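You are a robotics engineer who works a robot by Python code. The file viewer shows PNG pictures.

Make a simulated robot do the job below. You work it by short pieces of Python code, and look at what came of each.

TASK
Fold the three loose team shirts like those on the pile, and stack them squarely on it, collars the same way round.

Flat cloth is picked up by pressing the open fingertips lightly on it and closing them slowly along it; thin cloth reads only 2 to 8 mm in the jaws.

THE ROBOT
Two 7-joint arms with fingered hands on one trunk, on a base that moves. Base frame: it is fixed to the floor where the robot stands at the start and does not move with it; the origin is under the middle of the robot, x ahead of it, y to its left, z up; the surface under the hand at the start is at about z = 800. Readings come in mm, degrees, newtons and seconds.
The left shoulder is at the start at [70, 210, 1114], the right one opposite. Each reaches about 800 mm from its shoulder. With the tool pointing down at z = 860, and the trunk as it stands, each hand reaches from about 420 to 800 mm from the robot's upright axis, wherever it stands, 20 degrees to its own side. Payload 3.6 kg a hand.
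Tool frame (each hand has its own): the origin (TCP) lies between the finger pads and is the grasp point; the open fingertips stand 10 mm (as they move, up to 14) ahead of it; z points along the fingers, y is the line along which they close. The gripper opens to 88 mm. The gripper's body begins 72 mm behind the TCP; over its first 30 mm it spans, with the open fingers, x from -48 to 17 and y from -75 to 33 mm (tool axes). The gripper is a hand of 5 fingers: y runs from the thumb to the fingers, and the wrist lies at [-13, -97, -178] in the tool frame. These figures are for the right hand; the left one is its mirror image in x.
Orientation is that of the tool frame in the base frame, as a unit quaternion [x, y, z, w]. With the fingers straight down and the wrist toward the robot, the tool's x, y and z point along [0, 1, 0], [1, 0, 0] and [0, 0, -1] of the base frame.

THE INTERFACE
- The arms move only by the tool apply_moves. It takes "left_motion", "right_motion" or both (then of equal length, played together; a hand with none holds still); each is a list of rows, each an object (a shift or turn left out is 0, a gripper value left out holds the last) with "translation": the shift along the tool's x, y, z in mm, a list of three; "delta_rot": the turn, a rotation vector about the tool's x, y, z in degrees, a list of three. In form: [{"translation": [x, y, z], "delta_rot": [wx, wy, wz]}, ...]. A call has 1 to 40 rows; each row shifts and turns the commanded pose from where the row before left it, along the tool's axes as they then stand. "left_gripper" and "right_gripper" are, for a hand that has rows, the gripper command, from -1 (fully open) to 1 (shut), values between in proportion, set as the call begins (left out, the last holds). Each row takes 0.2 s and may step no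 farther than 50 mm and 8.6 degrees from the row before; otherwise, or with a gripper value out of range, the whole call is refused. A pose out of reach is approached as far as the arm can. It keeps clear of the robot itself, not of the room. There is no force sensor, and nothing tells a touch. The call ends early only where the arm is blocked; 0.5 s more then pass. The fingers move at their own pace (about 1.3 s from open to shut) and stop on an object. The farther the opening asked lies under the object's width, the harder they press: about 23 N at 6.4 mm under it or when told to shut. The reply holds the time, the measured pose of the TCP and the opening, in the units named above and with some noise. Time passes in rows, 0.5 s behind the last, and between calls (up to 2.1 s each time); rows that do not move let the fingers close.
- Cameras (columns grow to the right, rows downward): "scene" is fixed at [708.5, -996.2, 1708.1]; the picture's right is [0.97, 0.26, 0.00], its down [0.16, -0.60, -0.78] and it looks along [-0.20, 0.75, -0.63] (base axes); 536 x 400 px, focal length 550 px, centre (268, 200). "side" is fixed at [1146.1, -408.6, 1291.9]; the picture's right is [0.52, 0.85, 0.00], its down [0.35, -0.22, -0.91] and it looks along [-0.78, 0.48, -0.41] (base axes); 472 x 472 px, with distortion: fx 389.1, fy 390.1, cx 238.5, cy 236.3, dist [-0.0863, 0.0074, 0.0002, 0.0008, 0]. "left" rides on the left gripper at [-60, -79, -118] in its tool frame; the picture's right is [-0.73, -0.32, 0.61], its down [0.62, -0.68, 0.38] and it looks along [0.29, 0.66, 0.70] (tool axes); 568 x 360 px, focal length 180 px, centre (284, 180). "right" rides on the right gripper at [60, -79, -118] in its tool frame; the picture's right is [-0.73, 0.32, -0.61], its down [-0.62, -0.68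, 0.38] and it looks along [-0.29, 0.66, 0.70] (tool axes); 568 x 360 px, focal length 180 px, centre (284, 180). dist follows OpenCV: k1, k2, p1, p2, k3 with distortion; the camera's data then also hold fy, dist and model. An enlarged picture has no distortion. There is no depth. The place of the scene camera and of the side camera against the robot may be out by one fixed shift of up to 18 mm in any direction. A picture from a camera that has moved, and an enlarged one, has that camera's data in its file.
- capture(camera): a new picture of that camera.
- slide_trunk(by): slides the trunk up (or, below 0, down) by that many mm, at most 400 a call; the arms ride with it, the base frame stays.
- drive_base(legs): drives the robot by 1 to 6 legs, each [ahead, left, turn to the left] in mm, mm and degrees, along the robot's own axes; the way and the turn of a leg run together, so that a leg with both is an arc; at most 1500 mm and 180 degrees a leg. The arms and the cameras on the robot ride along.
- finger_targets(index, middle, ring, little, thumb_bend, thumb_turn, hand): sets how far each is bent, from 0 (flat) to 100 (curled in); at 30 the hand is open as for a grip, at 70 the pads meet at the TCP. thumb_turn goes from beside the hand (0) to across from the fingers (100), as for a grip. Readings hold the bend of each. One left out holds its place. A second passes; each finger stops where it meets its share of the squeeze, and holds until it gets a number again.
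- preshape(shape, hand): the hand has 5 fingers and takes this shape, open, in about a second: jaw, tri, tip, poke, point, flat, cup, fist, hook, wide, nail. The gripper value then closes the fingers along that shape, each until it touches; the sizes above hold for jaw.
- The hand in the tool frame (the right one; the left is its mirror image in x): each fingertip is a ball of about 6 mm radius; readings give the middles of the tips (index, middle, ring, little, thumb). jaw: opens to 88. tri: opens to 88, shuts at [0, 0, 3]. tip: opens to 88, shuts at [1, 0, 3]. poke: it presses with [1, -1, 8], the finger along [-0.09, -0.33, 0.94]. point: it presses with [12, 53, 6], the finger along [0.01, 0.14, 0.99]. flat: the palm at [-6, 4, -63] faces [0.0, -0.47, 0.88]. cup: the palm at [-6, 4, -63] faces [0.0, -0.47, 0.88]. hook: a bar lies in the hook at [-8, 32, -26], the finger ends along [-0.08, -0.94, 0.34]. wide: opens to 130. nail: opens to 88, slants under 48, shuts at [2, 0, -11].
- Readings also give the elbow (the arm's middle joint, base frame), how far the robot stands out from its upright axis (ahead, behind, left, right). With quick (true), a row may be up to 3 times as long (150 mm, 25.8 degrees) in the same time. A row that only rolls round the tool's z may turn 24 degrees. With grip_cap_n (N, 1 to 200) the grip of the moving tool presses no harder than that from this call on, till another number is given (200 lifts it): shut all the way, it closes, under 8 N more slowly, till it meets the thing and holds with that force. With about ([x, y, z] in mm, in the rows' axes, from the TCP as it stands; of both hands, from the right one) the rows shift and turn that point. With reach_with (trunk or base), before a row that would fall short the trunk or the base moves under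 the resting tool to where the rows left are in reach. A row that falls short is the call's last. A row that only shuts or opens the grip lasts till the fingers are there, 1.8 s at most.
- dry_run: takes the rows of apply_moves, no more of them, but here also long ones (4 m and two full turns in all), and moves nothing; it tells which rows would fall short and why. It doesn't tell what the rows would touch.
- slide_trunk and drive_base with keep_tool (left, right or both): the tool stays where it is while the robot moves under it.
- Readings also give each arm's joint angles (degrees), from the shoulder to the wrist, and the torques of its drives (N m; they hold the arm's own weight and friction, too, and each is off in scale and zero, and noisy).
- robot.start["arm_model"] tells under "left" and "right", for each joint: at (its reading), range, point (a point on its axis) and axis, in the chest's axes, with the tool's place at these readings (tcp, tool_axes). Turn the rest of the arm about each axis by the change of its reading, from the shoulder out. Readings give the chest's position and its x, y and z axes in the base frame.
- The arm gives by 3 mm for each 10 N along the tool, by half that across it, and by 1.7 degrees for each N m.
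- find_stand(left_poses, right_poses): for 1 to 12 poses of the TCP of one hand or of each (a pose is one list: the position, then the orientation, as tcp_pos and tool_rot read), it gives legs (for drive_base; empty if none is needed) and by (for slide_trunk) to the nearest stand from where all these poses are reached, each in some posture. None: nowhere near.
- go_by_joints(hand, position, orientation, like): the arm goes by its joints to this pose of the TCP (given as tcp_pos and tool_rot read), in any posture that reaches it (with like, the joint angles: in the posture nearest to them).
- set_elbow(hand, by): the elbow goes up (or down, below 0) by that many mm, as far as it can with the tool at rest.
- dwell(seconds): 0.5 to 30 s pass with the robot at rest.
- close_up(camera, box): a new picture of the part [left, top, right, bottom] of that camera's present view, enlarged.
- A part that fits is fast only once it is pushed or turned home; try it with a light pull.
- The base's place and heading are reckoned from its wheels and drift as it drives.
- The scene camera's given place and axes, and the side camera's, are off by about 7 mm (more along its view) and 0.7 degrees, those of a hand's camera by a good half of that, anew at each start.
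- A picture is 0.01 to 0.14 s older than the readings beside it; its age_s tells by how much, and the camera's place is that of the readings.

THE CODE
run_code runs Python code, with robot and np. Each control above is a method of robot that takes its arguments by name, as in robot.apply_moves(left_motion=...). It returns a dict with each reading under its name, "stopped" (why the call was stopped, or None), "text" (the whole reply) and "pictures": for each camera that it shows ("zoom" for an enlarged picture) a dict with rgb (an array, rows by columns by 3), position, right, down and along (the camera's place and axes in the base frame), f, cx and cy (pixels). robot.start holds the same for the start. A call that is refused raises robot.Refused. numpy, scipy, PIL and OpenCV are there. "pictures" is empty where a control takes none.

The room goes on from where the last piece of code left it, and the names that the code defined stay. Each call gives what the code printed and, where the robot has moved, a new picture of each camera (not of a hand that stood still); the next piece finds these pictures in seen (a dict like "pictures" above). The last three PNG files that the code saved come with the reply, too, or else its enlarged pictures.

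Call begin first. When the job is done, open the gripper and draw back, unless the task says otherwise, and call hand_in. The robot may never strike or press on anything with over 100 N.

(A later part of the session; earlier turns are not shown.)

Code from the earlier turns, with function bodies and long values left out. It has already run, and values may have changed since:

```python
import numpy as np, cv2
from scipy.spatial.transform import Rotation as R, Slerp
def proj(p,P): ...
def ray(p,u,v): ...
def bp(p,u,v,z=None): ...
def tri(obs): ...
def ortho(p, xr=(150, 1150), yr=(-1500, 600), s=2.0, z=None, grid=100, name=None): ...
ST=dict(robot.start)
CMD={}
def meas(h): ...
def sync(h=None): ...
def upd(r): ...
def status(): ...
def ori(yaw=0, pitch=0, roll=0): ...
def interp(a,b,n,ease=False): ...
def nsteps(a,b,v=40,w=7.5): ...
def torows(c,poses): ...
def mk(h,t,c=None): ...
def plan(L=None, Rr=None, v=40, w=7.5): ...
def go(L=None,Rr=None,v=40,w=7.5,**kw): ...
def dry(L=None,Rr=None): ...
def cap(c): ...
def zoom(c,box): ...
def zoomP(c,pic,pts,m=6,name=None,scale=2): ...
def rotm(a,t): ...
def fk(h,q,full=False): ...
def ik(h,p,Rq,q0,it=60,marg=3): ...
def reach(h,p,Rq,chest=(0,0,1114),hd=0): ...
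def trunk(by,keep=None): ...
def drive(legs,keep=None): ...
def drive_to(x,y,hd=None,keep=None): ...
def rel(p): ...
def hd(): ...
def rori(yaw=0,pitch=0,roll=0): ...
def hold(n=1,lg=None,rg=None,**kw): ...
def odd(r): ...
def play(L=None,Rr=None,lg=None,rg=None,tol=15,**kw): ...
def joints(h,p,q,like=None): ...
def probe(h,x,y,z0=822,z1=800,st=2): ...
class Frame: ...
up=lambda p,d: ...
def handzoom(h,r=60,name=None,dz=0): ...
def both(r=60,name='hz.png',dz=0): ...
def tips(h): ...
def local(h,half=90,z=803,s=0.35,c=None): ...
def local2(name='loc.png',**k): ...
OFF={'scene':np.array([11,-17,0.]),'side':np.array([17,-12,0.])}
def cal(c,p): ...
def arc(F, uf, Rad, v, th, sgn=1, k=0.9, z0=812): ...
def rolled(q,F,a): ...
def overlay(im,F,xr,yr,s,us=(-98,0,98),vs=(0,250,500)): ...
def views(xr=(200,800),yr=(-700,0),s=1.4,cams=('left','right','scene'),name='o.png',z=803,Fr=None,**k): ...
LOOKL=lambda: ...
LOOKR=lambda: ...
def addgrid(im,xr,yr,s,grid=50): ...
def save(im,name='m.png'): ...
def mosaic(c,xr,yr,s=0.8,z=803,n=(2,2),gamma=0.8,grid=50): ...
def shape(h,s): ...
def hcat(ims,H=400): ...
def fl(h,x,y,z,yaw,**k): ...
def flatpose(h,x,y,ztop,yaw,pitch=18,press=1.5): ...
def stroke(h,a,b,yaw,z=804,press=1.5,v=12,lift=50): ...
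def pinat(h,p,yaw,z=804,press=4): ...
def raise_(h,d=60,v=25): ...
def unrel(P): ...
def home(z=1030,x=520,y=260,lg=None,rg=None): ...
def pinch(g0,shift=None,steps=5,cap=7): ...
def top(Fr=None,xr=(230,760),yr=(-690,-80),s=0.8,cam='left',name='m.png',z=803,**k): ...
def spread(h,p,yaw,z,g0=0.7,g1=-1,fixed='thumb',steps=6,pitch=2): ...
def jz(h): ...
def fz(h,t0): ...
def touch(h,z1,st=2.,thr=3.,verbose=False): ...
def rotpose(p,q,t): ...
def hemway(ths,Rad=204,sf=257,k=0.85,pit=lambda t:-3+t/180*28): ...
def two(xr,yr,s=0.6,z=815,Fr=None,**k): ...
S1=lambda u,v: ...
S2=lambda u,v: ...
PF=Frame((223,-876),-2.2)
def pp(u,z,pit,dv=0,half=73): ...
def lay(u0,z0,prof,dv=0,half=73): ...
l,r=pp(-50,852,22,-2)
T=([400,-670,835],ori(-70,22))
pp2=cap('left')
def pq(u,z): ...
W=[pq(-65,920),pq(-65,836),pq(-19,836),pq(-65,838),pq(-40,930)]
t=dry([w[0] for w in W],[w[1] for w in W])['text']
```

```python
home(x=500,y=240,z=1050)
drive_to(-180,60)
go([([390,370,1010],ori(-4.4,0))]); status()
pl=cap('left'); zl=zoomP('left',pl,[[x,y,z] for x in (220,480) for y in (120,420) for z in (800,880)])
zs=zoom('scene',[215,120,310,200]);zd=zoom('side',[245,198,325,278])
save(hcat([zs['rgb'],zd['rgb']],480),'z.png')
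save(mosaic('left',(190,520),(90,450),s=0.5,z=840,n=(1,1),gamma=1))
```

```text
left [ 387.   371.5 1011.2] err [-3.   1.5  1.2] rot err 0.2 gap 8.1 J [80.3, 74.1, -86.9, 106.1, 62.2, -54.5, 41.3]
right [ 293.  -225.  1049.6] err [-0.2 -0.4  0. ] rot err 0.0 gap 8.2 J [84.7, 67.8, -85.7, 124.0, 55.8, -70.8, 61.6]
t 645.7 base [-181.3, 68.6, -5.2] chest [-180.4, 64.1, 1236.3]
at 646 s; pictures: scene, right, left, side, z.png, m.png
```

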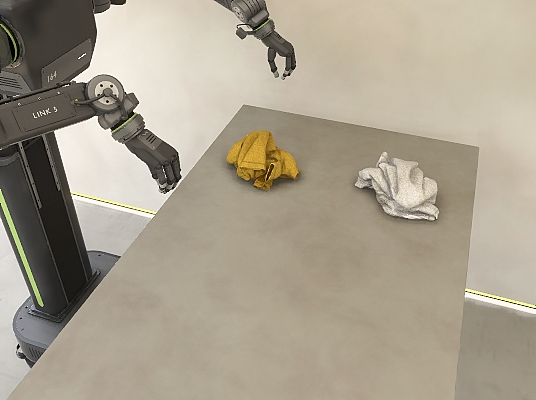

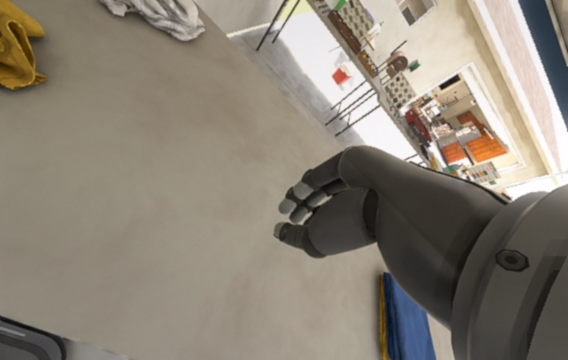

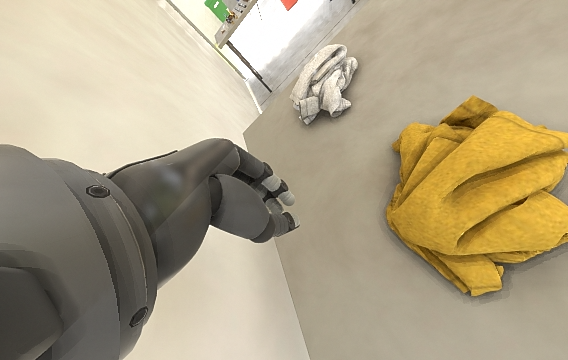

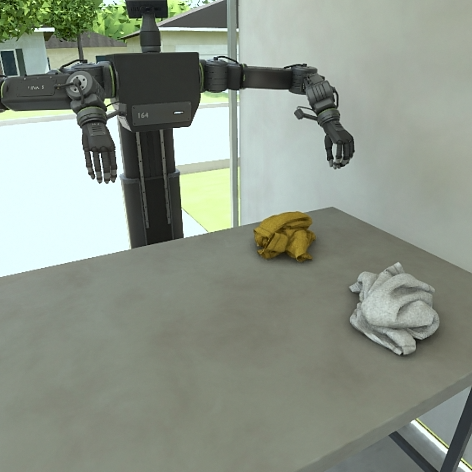

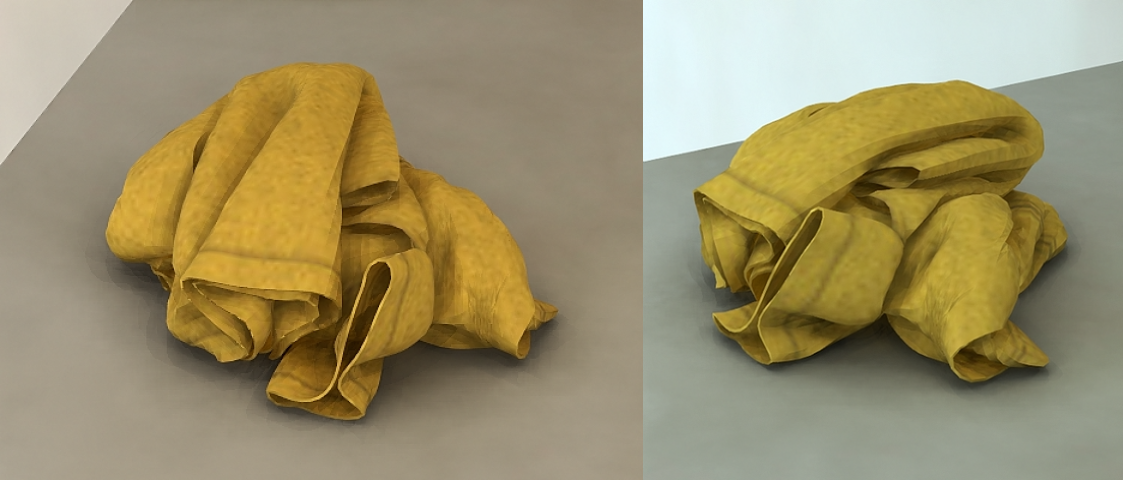

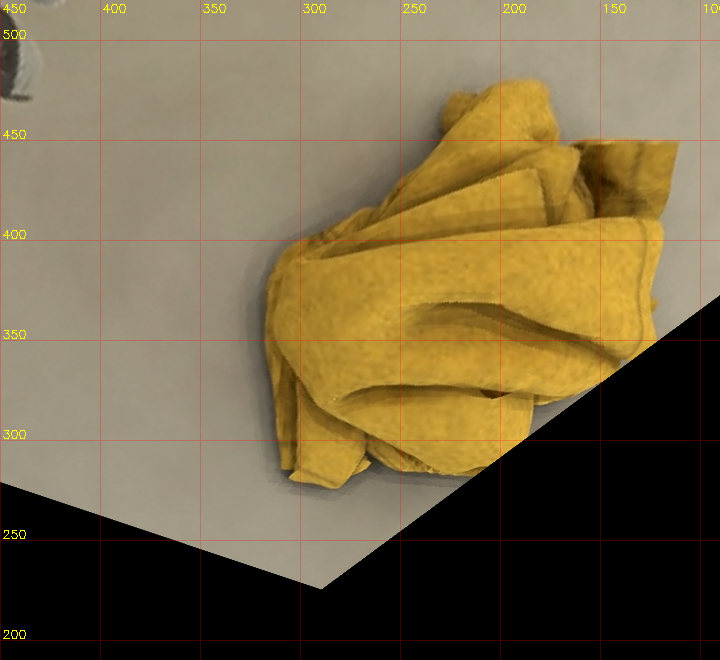

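```python
def tipview(h,half=35):
    ims=[];zs_={}
    for c in ['scene','side']:
        pic=cal(c,cap(c)); p=tips(h)[1]
        z=cal(c,zoomP(c,pic,[p+np.array([a,b,d])*half for a in(-1,1) for b in(-1,1) for d in(-1,1)],m=2)); zs_[c]=z
        im=np.ascontiguousarray(z['rgb']).copy()
        for u,v in proj(z,tips(h)): cv2.circle(im,(int(u),int(v)),4,(255,0,0),1)
        ims.append(im)
    return ims,zs_
ims,zz=tipview('right'); print([i.shape for i in ims])
ims2,zz2=tipview('left')
pad=lambda i:np.pad(i,((0,472-i.shape[0]),(0,0),(0,0)))
save(np.vstack([np.hstack([pad(ims[0]),ims[1]]),np.hstack([pad(ims2[0]),ims2[1]])]),'z.png')
print(bp(pl,243,133).round(),bp(cal('scene',cap('scene')),478.5,147).round())
```

```text
[(400, 536, 3), (472, 472, 3)]
[975. 475. 800.] [967. 492. 800.]
at 646 s; pictures: z.png
```

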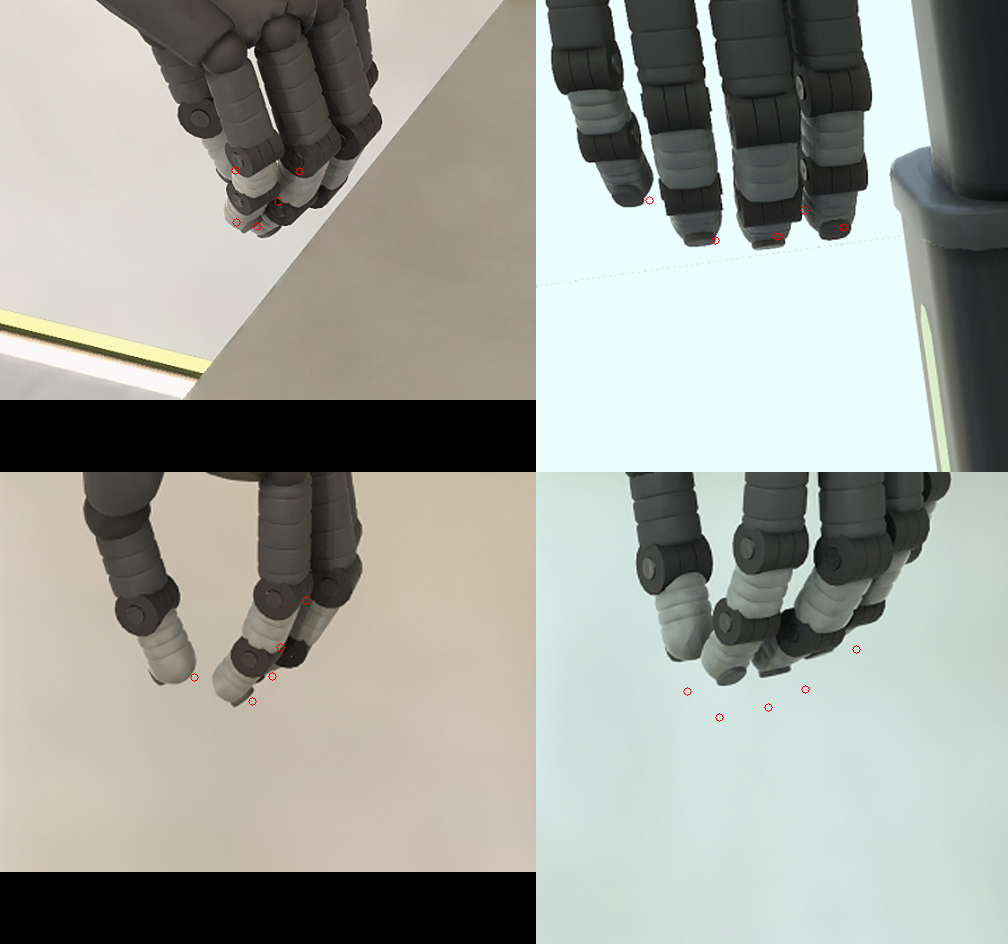

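```python
OFF['scene']=OFF['scene']+np.array([3,0,-3.]); OFF['side']=OFF['side']+np.array([0,3,-8.])
class Pair:
    # scene+side zooms shown side by side at height H
    def __init__(s,bs,bd,H=520,name='z.png'):
        s.a=cal('scene',zoom('scene',bs));s.b=cal('side',zoom('side',bd));s.H=H
        s.ka=H/s.a['rgb'].shape[0];s.kb=H/s.b['rgb'].shape[0];s.off=int(H*s.a['rgb'].shape[1]/s.a['rgb'].shape[0])
        if name: save(np.hstack([cv2.resize(i['rgb'],(int(H*i['rgb'].shape[1]/i['rgb'].shape[0]),H),interpolation=cv2.INTER_CUBIC) for i in (s.a,s.b)]),name)
    def oa(s,p): return (s.a,p[0]/s.ka,p[1]/s.ka)
    def ob(s,p): return (s.b,(p[0]-s.off)/s.kb,p[1]/s.kb)
    def t(s,p,q,n=''):
        X,e=tri([s.oa(p),s.ob(q)]); print(n,X.round(),np.round(e,1)); return X
pr_=Pair([215,120,310,200],[245,198,325,278],480,None)
pr_.t((388,258),(820,209),'fin top');pr_.t((362,417),(770,362),'cuff low far');pr_.t((270,393),(715,320),'cuff low near');pr_.t((338,297),(778,232),'hem corner?');pr_.t((522,352),(958,365),'tube')
go(Rr=[([400,30,960],ori(20,0))])
save(mosaic('right',(300,520),(60,280),s=0.45,z=830,n=(1,1),gamma=1,grid=25))
```

```text
fin top [425. 143. 875.] [1.3 1.3]
cuff low far [419. 123. 802.] [2.4 2.4]
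cuff low near [375. 123. 806.] [1.3 1.3]
hem corner? [404. 136. 857.] [2.4 2.4]
tube [479. 179. 811.] [3.4 3.4]
at 649 s; pictures: scene, right, side, m.png
```

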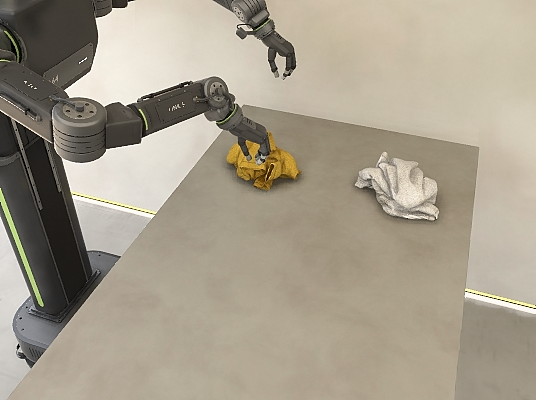

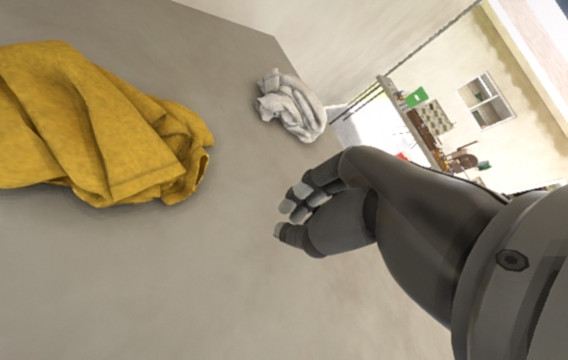

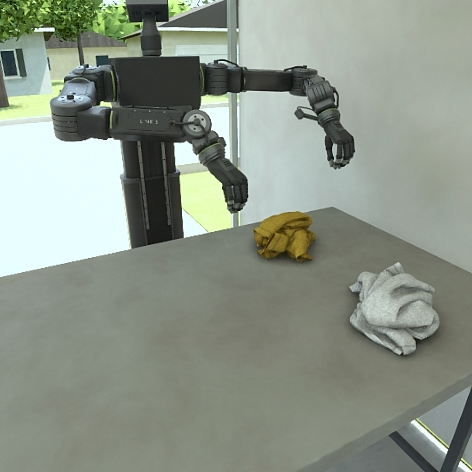

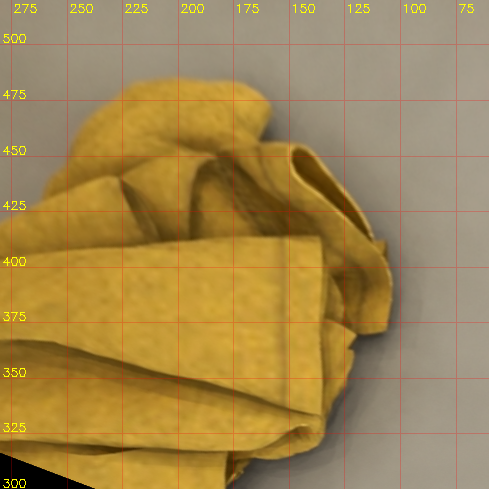

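```python
go(Rr=[(rel([500,-260,1040]),rori(0))])
go([([428,143,930],ori(-4,0)),[428,143,885]],lg=0.35)
a=handzoom('left',70); 
pz=Pair([235,130,305,200],[255,195,325,265],400,None)
save(hcat([a['rgb'],pz.a['rgb'],pz.b['rgb']],400),'z.png'); print(tips('left').round())
```

```text
[[446. 137. 884.]
 [448. 152. 885.]
 [449. 165. 888.]
 [451. 179. 897.]
 [406. 145. 885.]]
at 654 s; pictures: scene, right, left, side, z.png
```

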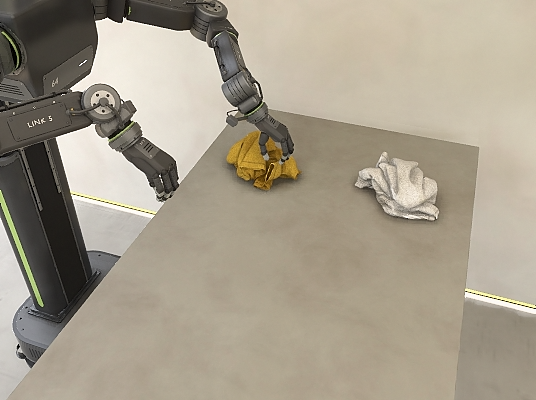

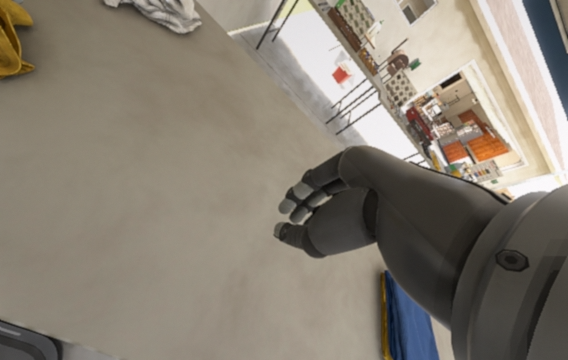

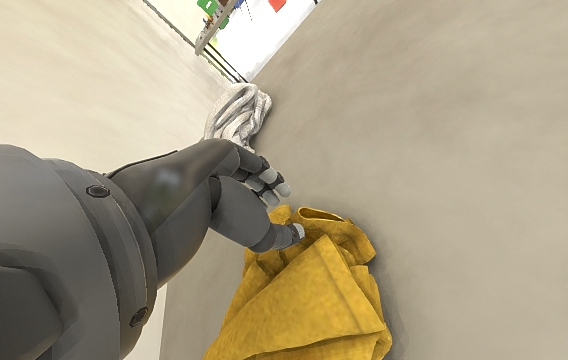

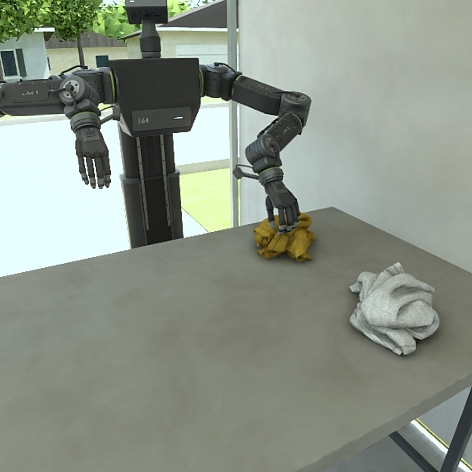

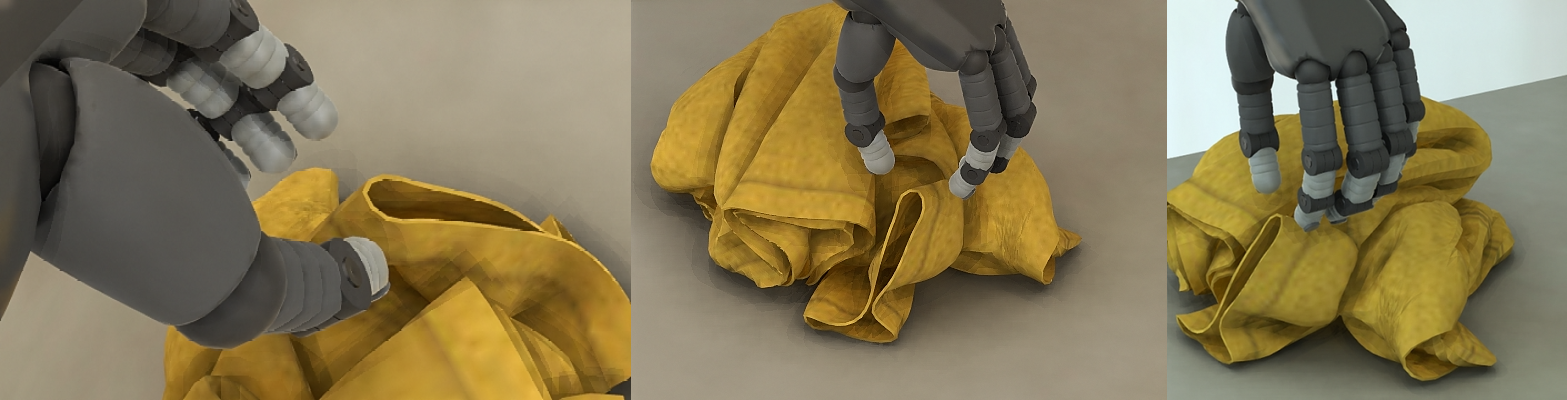

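```python
go([[431,143,849]],v=10)
pinch({'left':0.35},None,steps=2,cap=15)
go([[431,135,950]],v=15); print(ST['left_finger_gap'])
go([([420,110,1100],ori(-10,15)),([420,90,1250],ori(-20,45))],v=25); print(ST['left_finger_gap'])
trunk(165); status()
drive_to(-160,-200); status()
```

```text
{'left': 2.8}
2.8
2.7
left [ 419.3   92.1 1412.6] err [0. 0. 0.] rot err 0.0 gap 2.7 J [96.7, 45.6, -80.0, 118.3, 26.5, -62.2, 73.3]
right [ 293.  -239.5 1204.1] err [0. 0. 0.] rot err 0.0 gap 8.2 J [88.0, 69.9, -87.1, 123.3, 58.9, -69.8, 58.9]
t 667.5 base [-181.3, 68.6, -5.2] chest [-179.9, 62.9, 1379.1]
left [ 443.  -177.3 1413.6] err [0. 0. 0.] rot err 0.0 gap 2.7 J [96.8, 45.6, -80.0, 118.3, 26.6, -62.2, 73.2]
right [ 316.  -504.4 1204.6] err [0. 0. 0.] rot err 0.0 gap 8.2 J [88.1, 69.9, -87.0, 123.3, 59.0, -69.8, 58.8]
t 670.2 base [-160.5, -201.5, -5.3] chest [-154.3, -201.7, 1380.1]
at 670 s; pictures: scene, right, left, side
```

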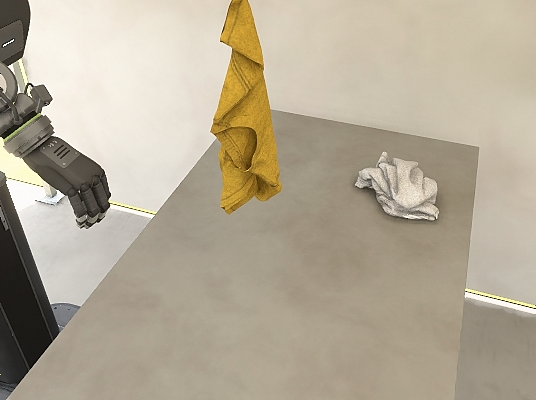

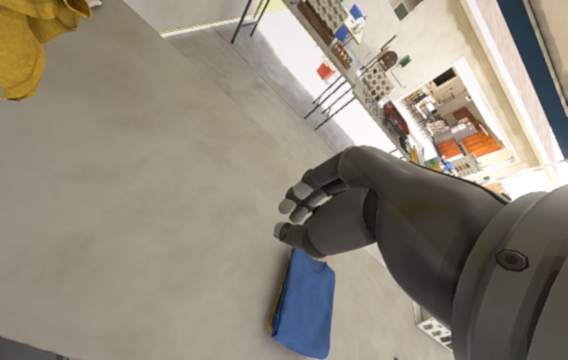

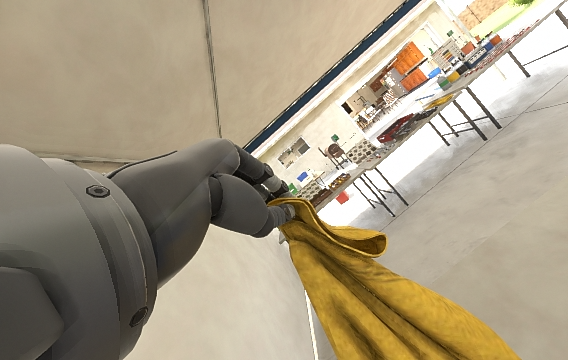

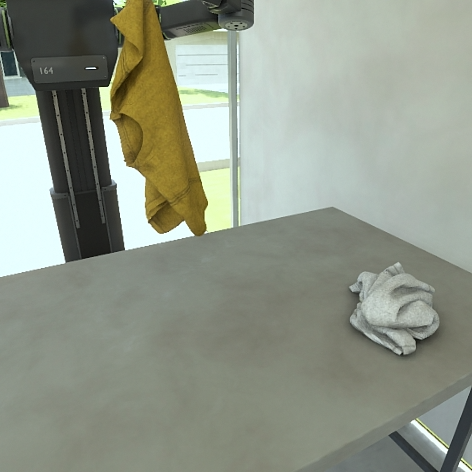

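```python
upd(robot.dwell(seconds=1.5))
pz=Pair([130,0,370,225],[50,0,290,245],800)
```

```text
at 675 s; pictures: scene, side, z.png
```

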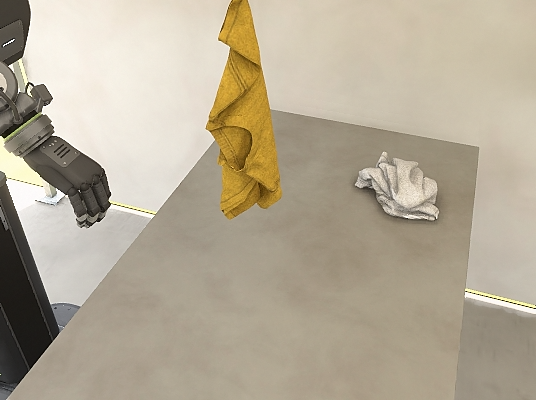

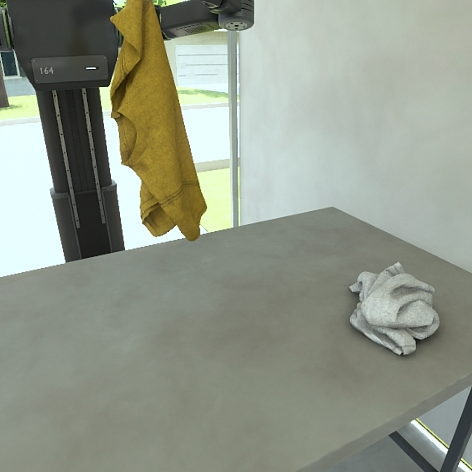

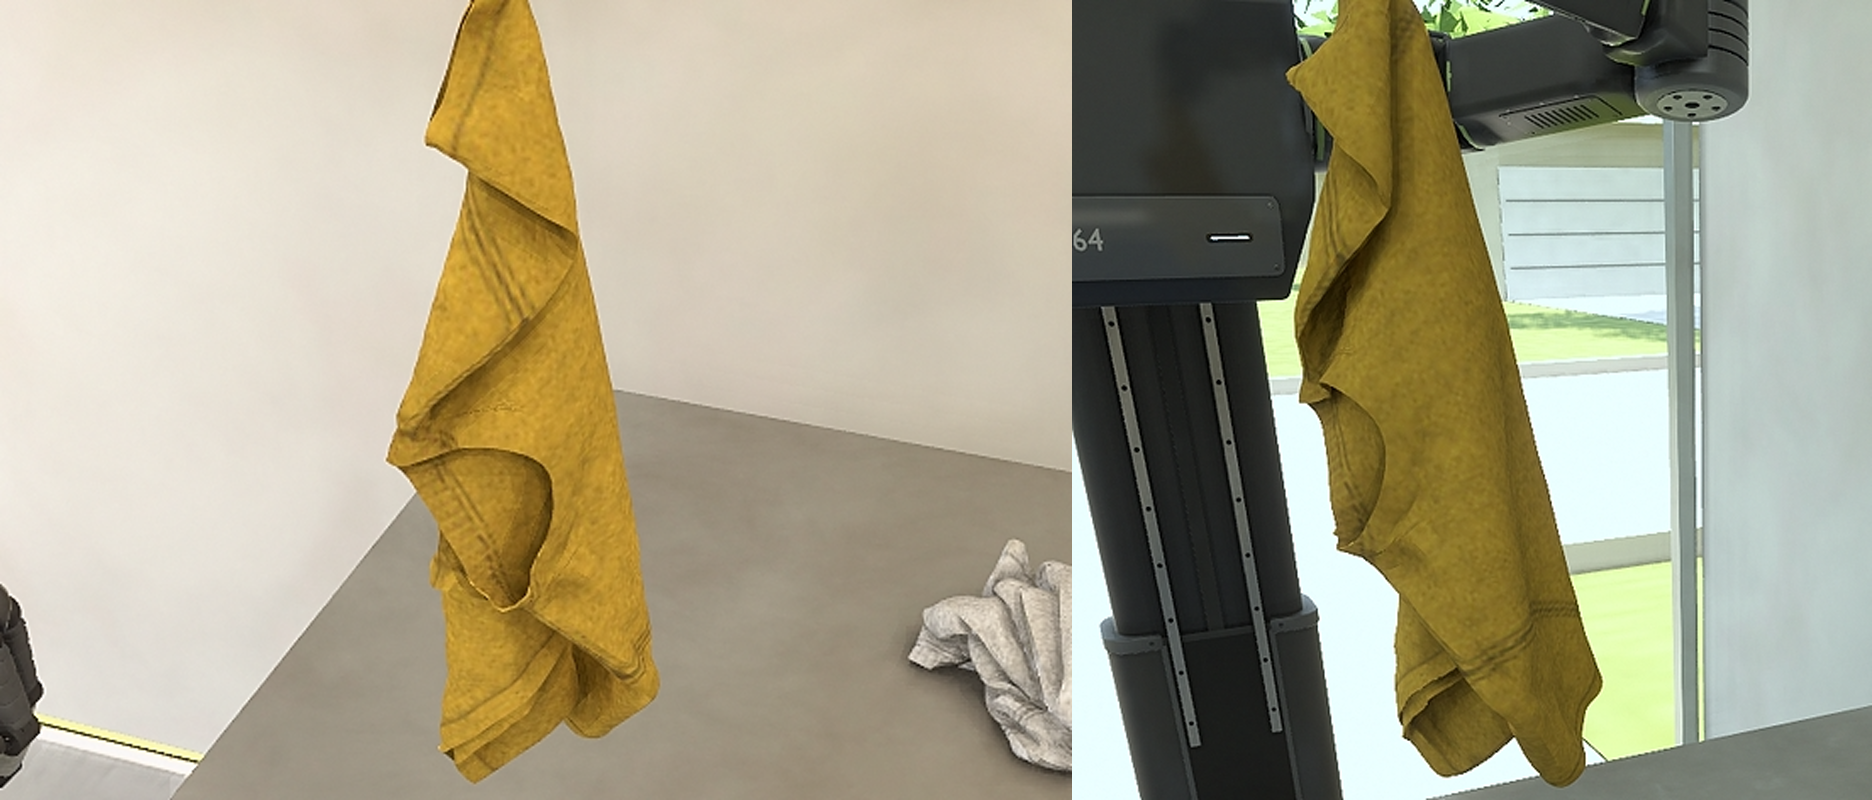

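```python
upd(robot.dwell(seconds=8))
pz=Pair([180,110,310,230],[100,115,230,250],640)
```

```text
at 683 s; pictures: scene, side, z.png
```

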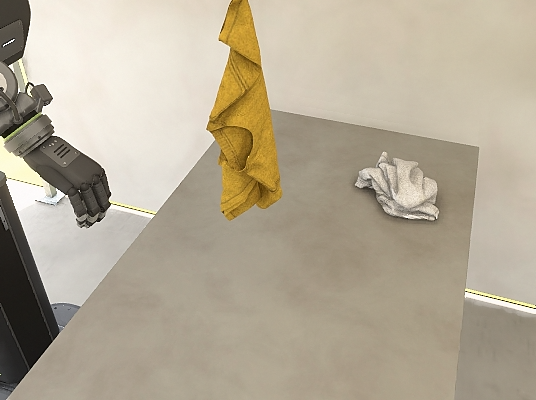

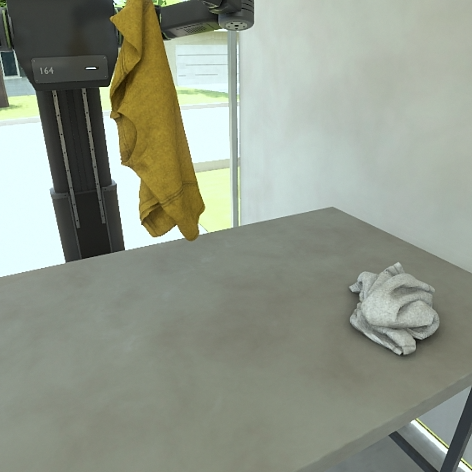

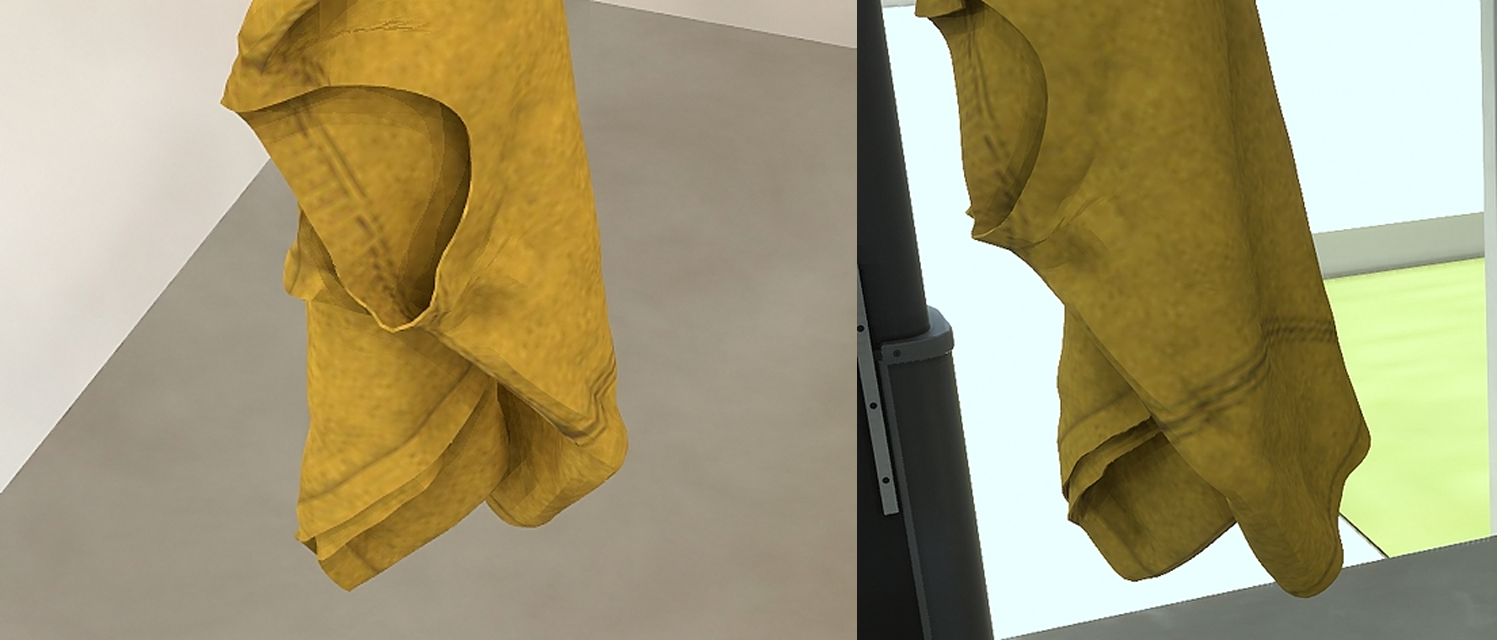

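```python
c1=pz.t((222,102),(917,14),'collar upper');c2=pz.t((390,328),(972,236),'collar lower');sh=pz.t((578,443),(1162,427),'shoulder');st_=pz.t((530,525),(1305,597),'sleeve tip');pz.t((620,440),(1370,445),'sleeve b');pz.t((348,590),(1135,580),'hem corner');pz.t((600,385),(1265,365),'armhole mid')
```

```text
collar upper [ 397. -232. 1192.] [2. 2.]
collar lower [ 455. -236. 1114.] [1.1 1.1]
shoulder [ 509. -187. 1041.] [1.1 1.1]
sleeve tip [ 469. -112.  933.] [0.8 0.8]
sleeve b [ 508. -106. 1002.] [18. 18.]
hem corner [ 410. -171.  932.] [0.5 0.5]
armhole mid [ 509. -147. 1051.] [10.9 10.9]
at 683 s; pictures: none, as the robot has not moved
```

```python
def frame_zy(z,y):
    z=np.array(z,float);z/=np.linalg.norm(z);y=np.array(y,float);y-=z*(y@z);y/=np.linalg.norm(y)
    return R.from_matrix(np.array([np.cross(y,z),y,z]).T)
qs=frame_zy([0.60,0.76,-0.2],[0.78,-0.62,0.1]); zt=qs.apply([0,0,1])
Gs=np.array([506,-185,1060.])
W=[(Gs-zt*170+[0,-40,30],qs),Gs-zt*70,Gs]
print(dry(Rr=W)['text'][:300])
go(Rr=W[:2],rg=-0.2,v=30); status()
a=handzoom('right',110); pz=Pair([170,90,310,230],[70,100,230,250],400,None)
save(hcat([a['rgb'],pz.a['rgb'],pz.b['rgb']],420),'z.png')
```

```text
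every row is in reach
right fingertips at the last pose, as now bent (base frame): [[515.0, -181.0, 1058.0], [514.0, -195.0, 1058.0], [513.0, -209.0, 1059.0], [514.0, -222.0, 1070.0], [496.0, -184.0, 1058.0]]
left [ 442.1 -173.7 1413.7] err [-0.9  3.6  0.1] rot err 0.5 gap 2.7 J [96.8, 45.6, -80.0, 118.3, 26.6, -62.2, 73.3]
right [ 462.4 -237.  1074.4] err [-1.1  1.8  0.2] rot err 0.3 gap 55.3 J [22.8, 11.3, -42.3, 81.7, -43.7, -20.2, 145.8]
t 687.6 base [-160.5, -201.5, -5.3] chest [-154.5, -198.6, 1380.7]
at 688 s; pictures: scene, right, side, z.png
```

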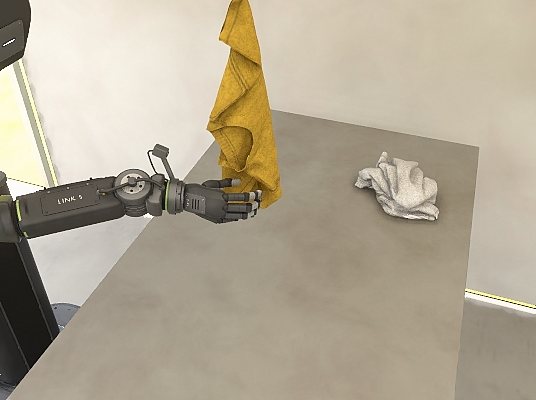

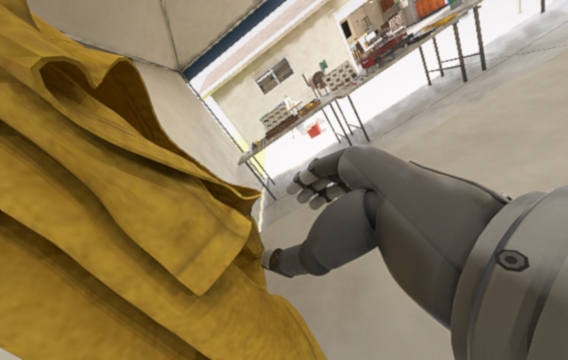

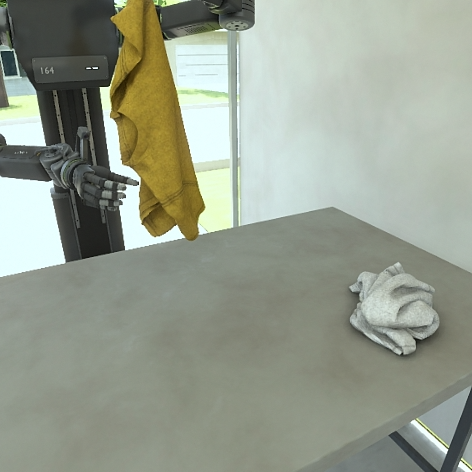

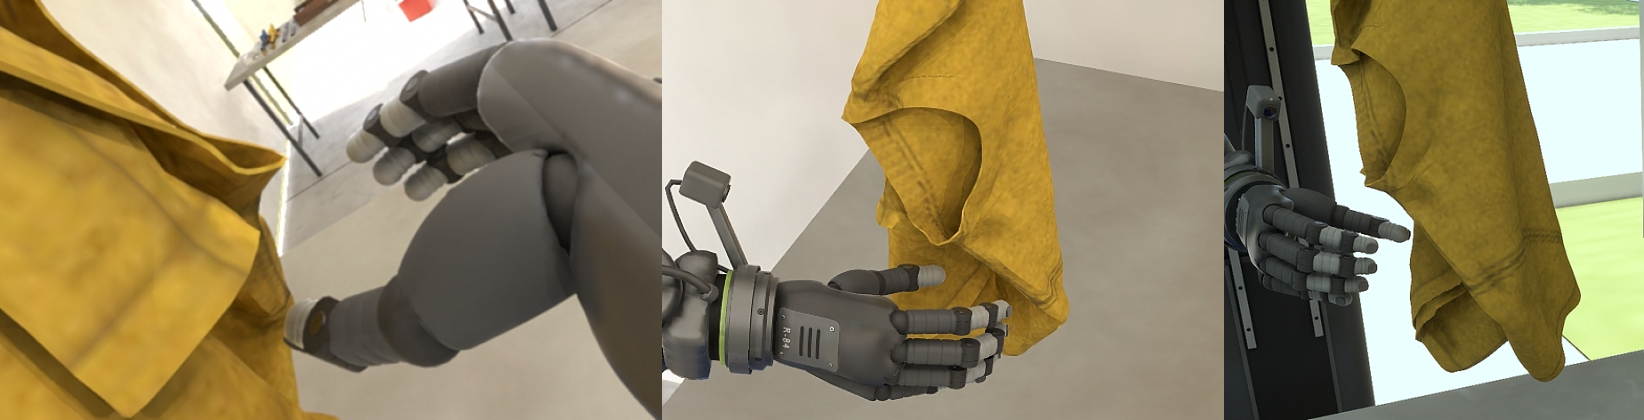

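```python
go(Rr=[Gs+[0,0,-3]],v=12); upd(robot.dwell(seconds=0.7))
a=handzoom('right',90); pz=Pair([210,130,310,230],[110,140,220,250],400,None)
save(hcat([a['rgb'],pz.a['rgb'],pz.b['rgb']],420),'z.png')
```

```text
at 690 s; pictures: scene, right, side, z.png
```

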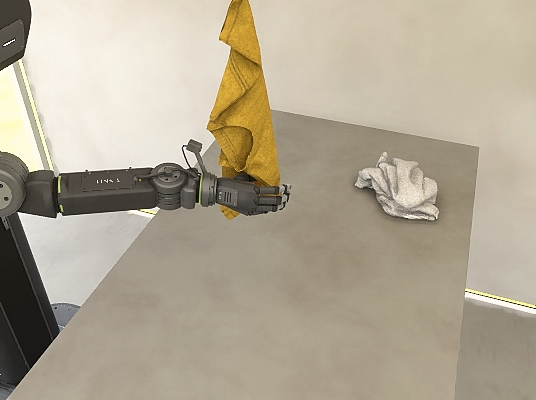

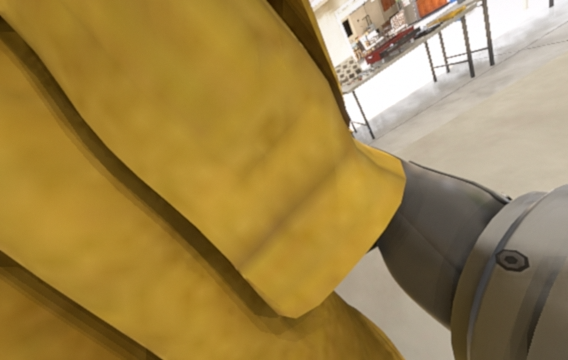

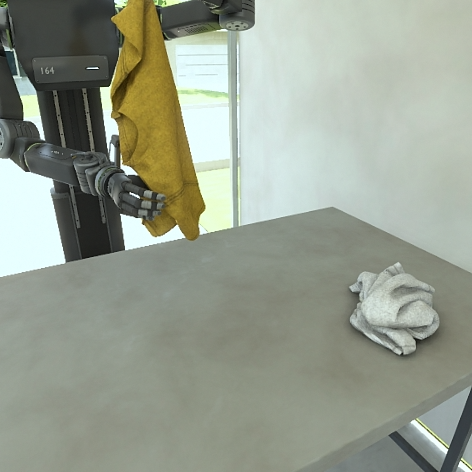

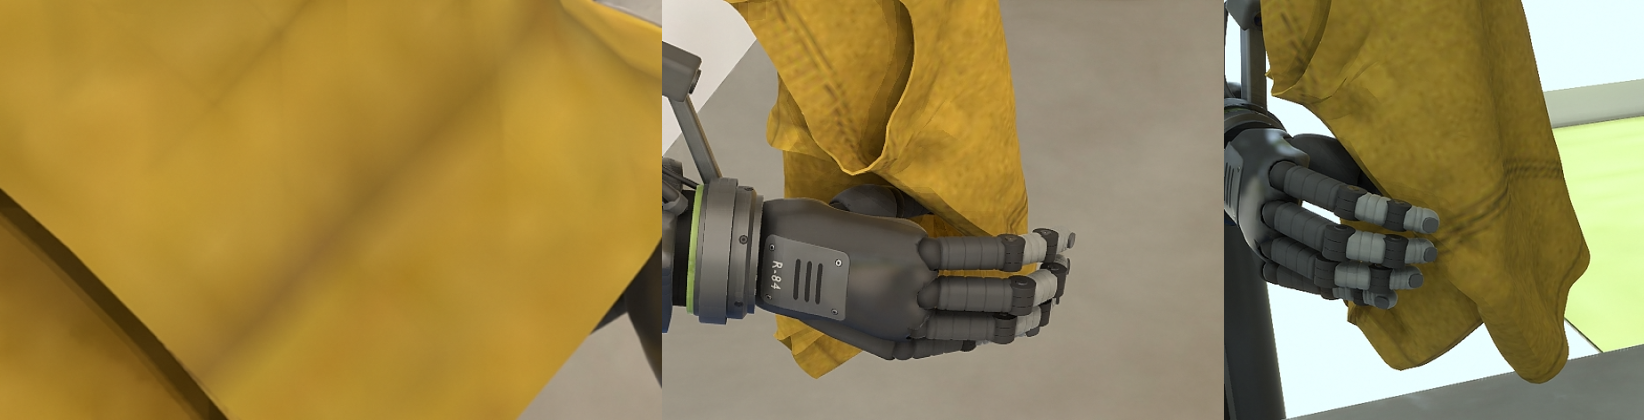

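```python
go(Rr=[CMD['right'][0]+zt*7+[0,0,3]],v=8)
pinch({'right':-0.2},None,steps=3,cap=15)
L=[([440,-110,1400],ori(-20,45)),([420,-20,1370],ori(-20,40)),([400,10,1350],ori(-15,35))]
Rr=[([505,-250,1130],frame_zy([0.6,0.65,-0.45],[0.8,-0.55,0.3])),([450,-340,1260],frame_zy([0.6,0.4,-0.7],[0.85,-0.2,0.5])),([375,-370,1350],ori(10,35))]
print(dry(L,Rr)['text'][:300]); go(L,Rr,v=20); status()
upd(robot.dwell(seconds=1))
```

```text
{'right': 2.4}
every row is in reach
left fingertips at the last pose, as now bent (base frame): [[407.0, 4.0, 1351.0], [408.0, 20.0, 1350.0], [408.0, 35.0, 1349.0], [406.0, 48.0, 1359.0], [398.0, 12.0, 1348.0]]
right fingertips at the last pose, as now bent (base frame): [[381.0, -364.0, 1351.0], [381.0, -379.0, 
left [ 398.    12.4 1348.4] err [-2.   2.4 -1.6] rot err 0.4 gap 2.4 J [94.1, 80.3, -81.9, 129.6, 42.5, -47.9, 59.7]
right [ 375.1 -370.1 1350.4] err [ 0.1 -0.1  0.4] rot err 0.2 gap 0.0 J [84.1, 55.0, -70.6, 129.2, 33.5, -65.9, 65.9]
t 701.6 base [-160.5, -201.5, -5.3] chest [-155.8, -198.7, 1381.5]
at 703 s; pictures: scene, right, left, side
```

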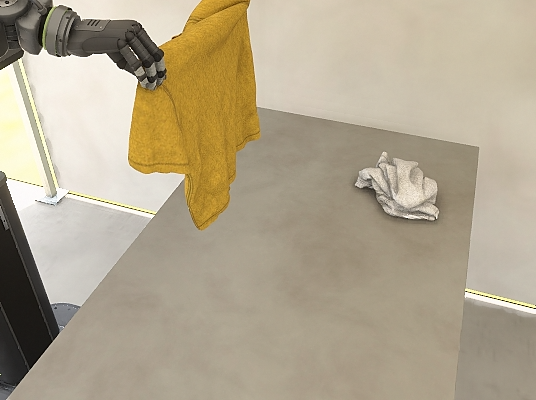

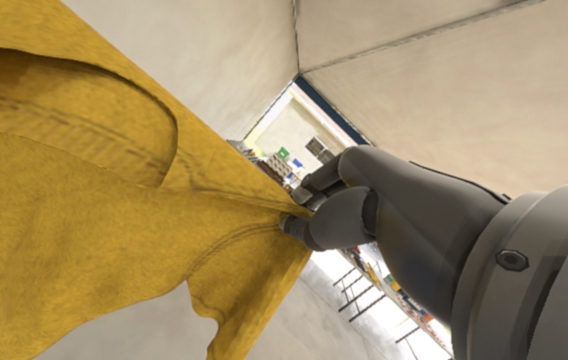

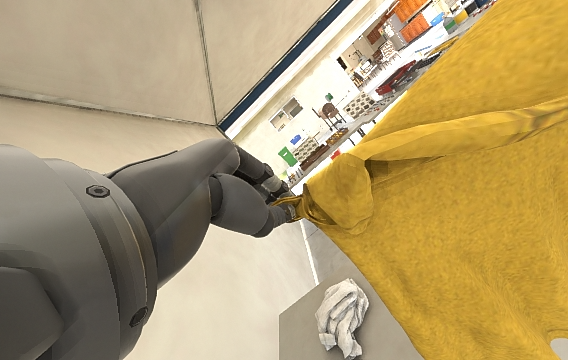

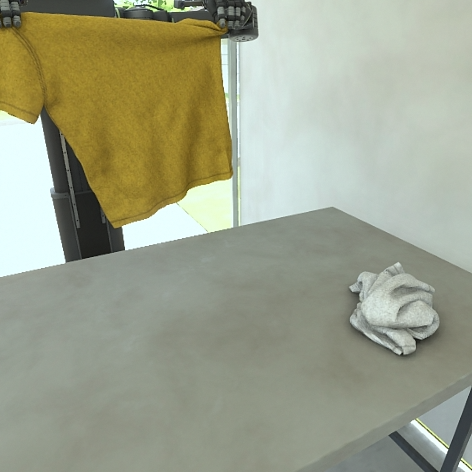

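```python
L=[([410,40,1250],ori(-25,25)),([420,-40,1100],ori(-35,15)),([420,-100,1040],ori(-40,10))]
Rr=[([400,-300,1400],ori(5,35)),([420,-250,1410],ori(5,35)),([430,-230,1410],ori(5,35))]
print(dry(L,Rr)['text'][:300]); go(L,Rr,v=25)
hold(2,lg=-0.3); go([([390,90,1080],ori(-30,15))],v=25); upd(robot.dwell(seconds=6)); status()
pz=Pair([130,0,370,260],[20,0,280,270],700)
```

```text
every row is in reach
left fingertips at the last pose, as now bent (base frame): [[423.0, -110.0, 1037.0], [431.0, -95.0, 1037.0], [437.0, -82.0, 1039.0], [444.0, -73.0, 1050.0], [418.0, -99.0, 1039.0]]
right fingertips at the last pose, as now bent (base frame): [[437.0, -224.0, 1411.0], [437.0, -
left [ 391.    91.2 1078.7] err [ 1.   1.2 -1.3] rot err 0.4 gap 55.7 J [77.9, 79.4, -105.2, 105.0, 66.7, -12.4, 15.2]
right [ 428.6 -229.  1410.4] err [-1.4  1.   0.4] rot err 0.2 gap 0.0 J [112.8, 23.6, -93.5, 105.9, 40.4, -71.9, 84.1]
t 717.9 base [-160.5, -201.5, -5.3] chest [-155.5, -197.7, 1380.1]
at 718 s; pictures: scene, right, left, side, z.png
```

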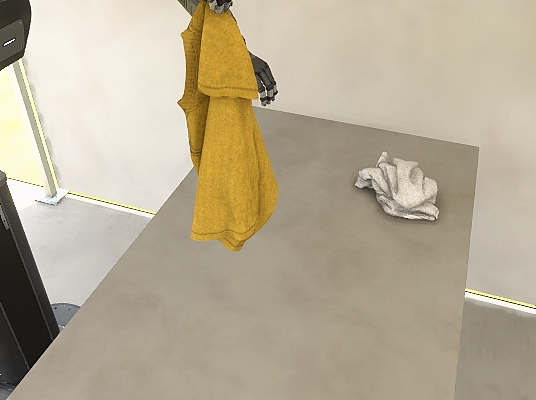

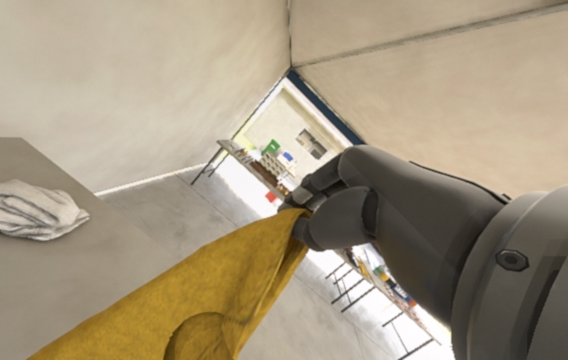

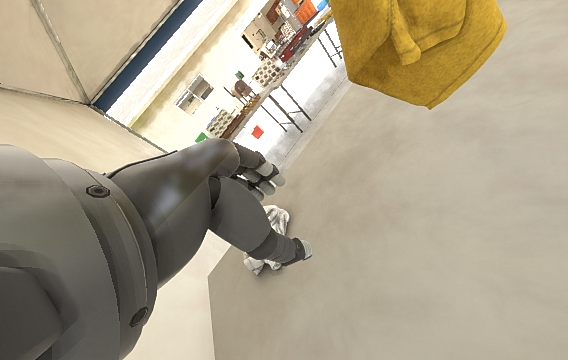

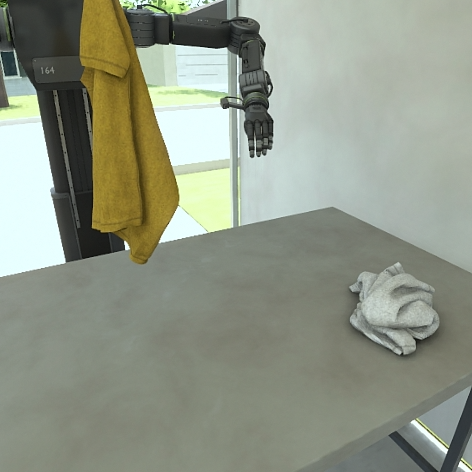

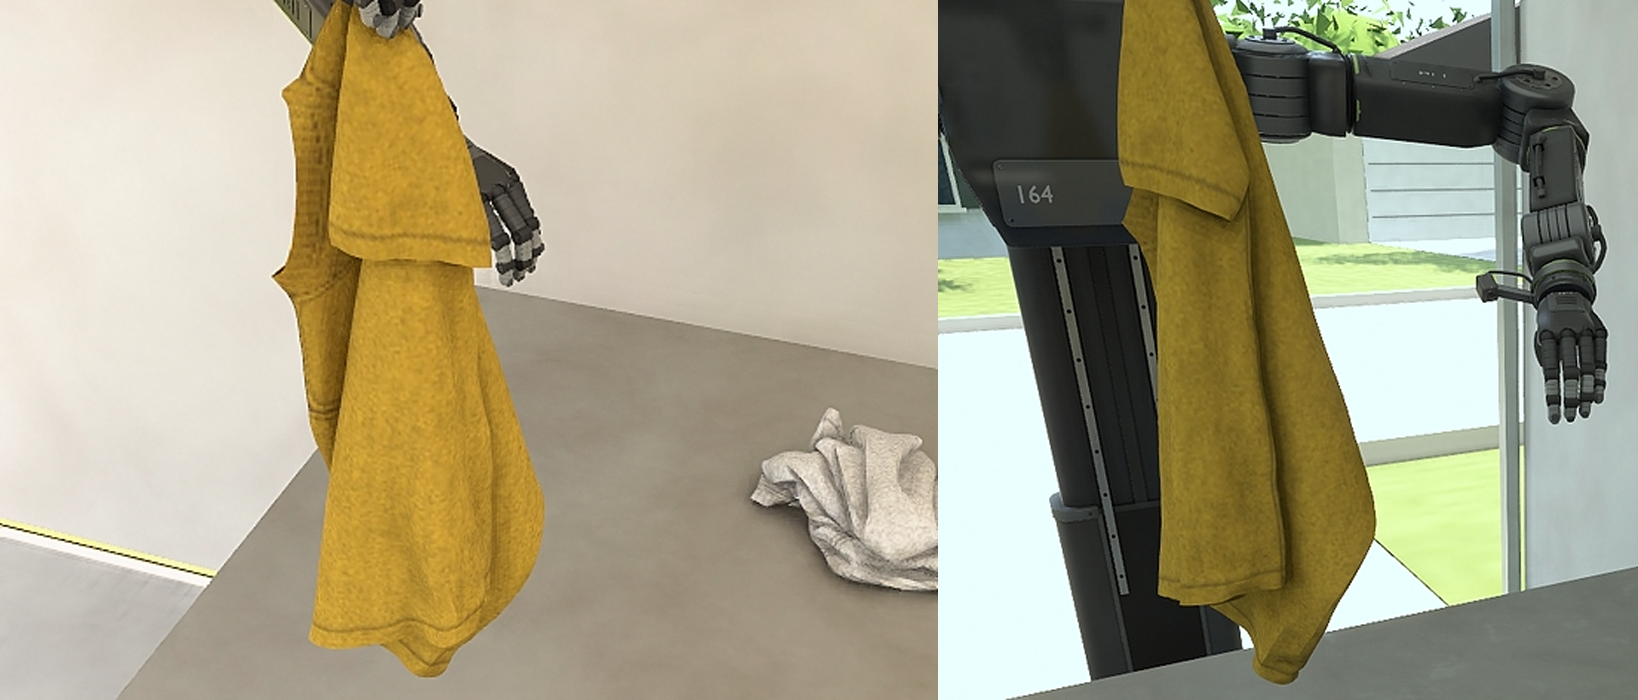

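```python
ql=frame_zy([0.75,-0.6,-0.25],[0.6,0.8,0]); ztl=ql.apply([0,0,1])
W=[([330,30,1110],frame_zy([0.6,-0.5,-0.6],[0.8,0.3,0.5])),([265,-90,1130],ql)]
print(dry(W)['text'][:300]); go(W,v=30); upd(robot.dwell(seconds=1)); status()
pl=cap('left'); pz=Pair([150,80,270,200],[50,60,200,220],500,None)
save(hcat([pl['rgb'],pz.a['rgb']],600),'z.png')
```

```text
every row is in reach
left fingertips at the last pose, as now bent (base frame): [[289.0, -65.0, 1133.0], [286.0, -63.0, 1119.0], [283.0, -59.0, 1106.0], [272.0, -49.0, 1097.0], [244.0, -117.0, 1129.0]]
left [ 263.   -88.4 1128.6] err [-2.   1.6 -1.4] rot err 0.3 gap 55.7 J [-10.4, 43.9, -43.0, 139.6, -50.8, -66.3, 156.5]
right [ 429.4 -232.  1409.7] err [-0.6 -2.  -0.3] rot err 0.2 gap 0.0 J [112.9, 23.5, -93.5, 105.6, 40.5, -71.8, 84.0]
t 722.5 base [-160.5, -201.5, -5.3] chest [-155.9, -199.0, 1379.0]
at 723 s; pictures: scene, left, side, z.png
```

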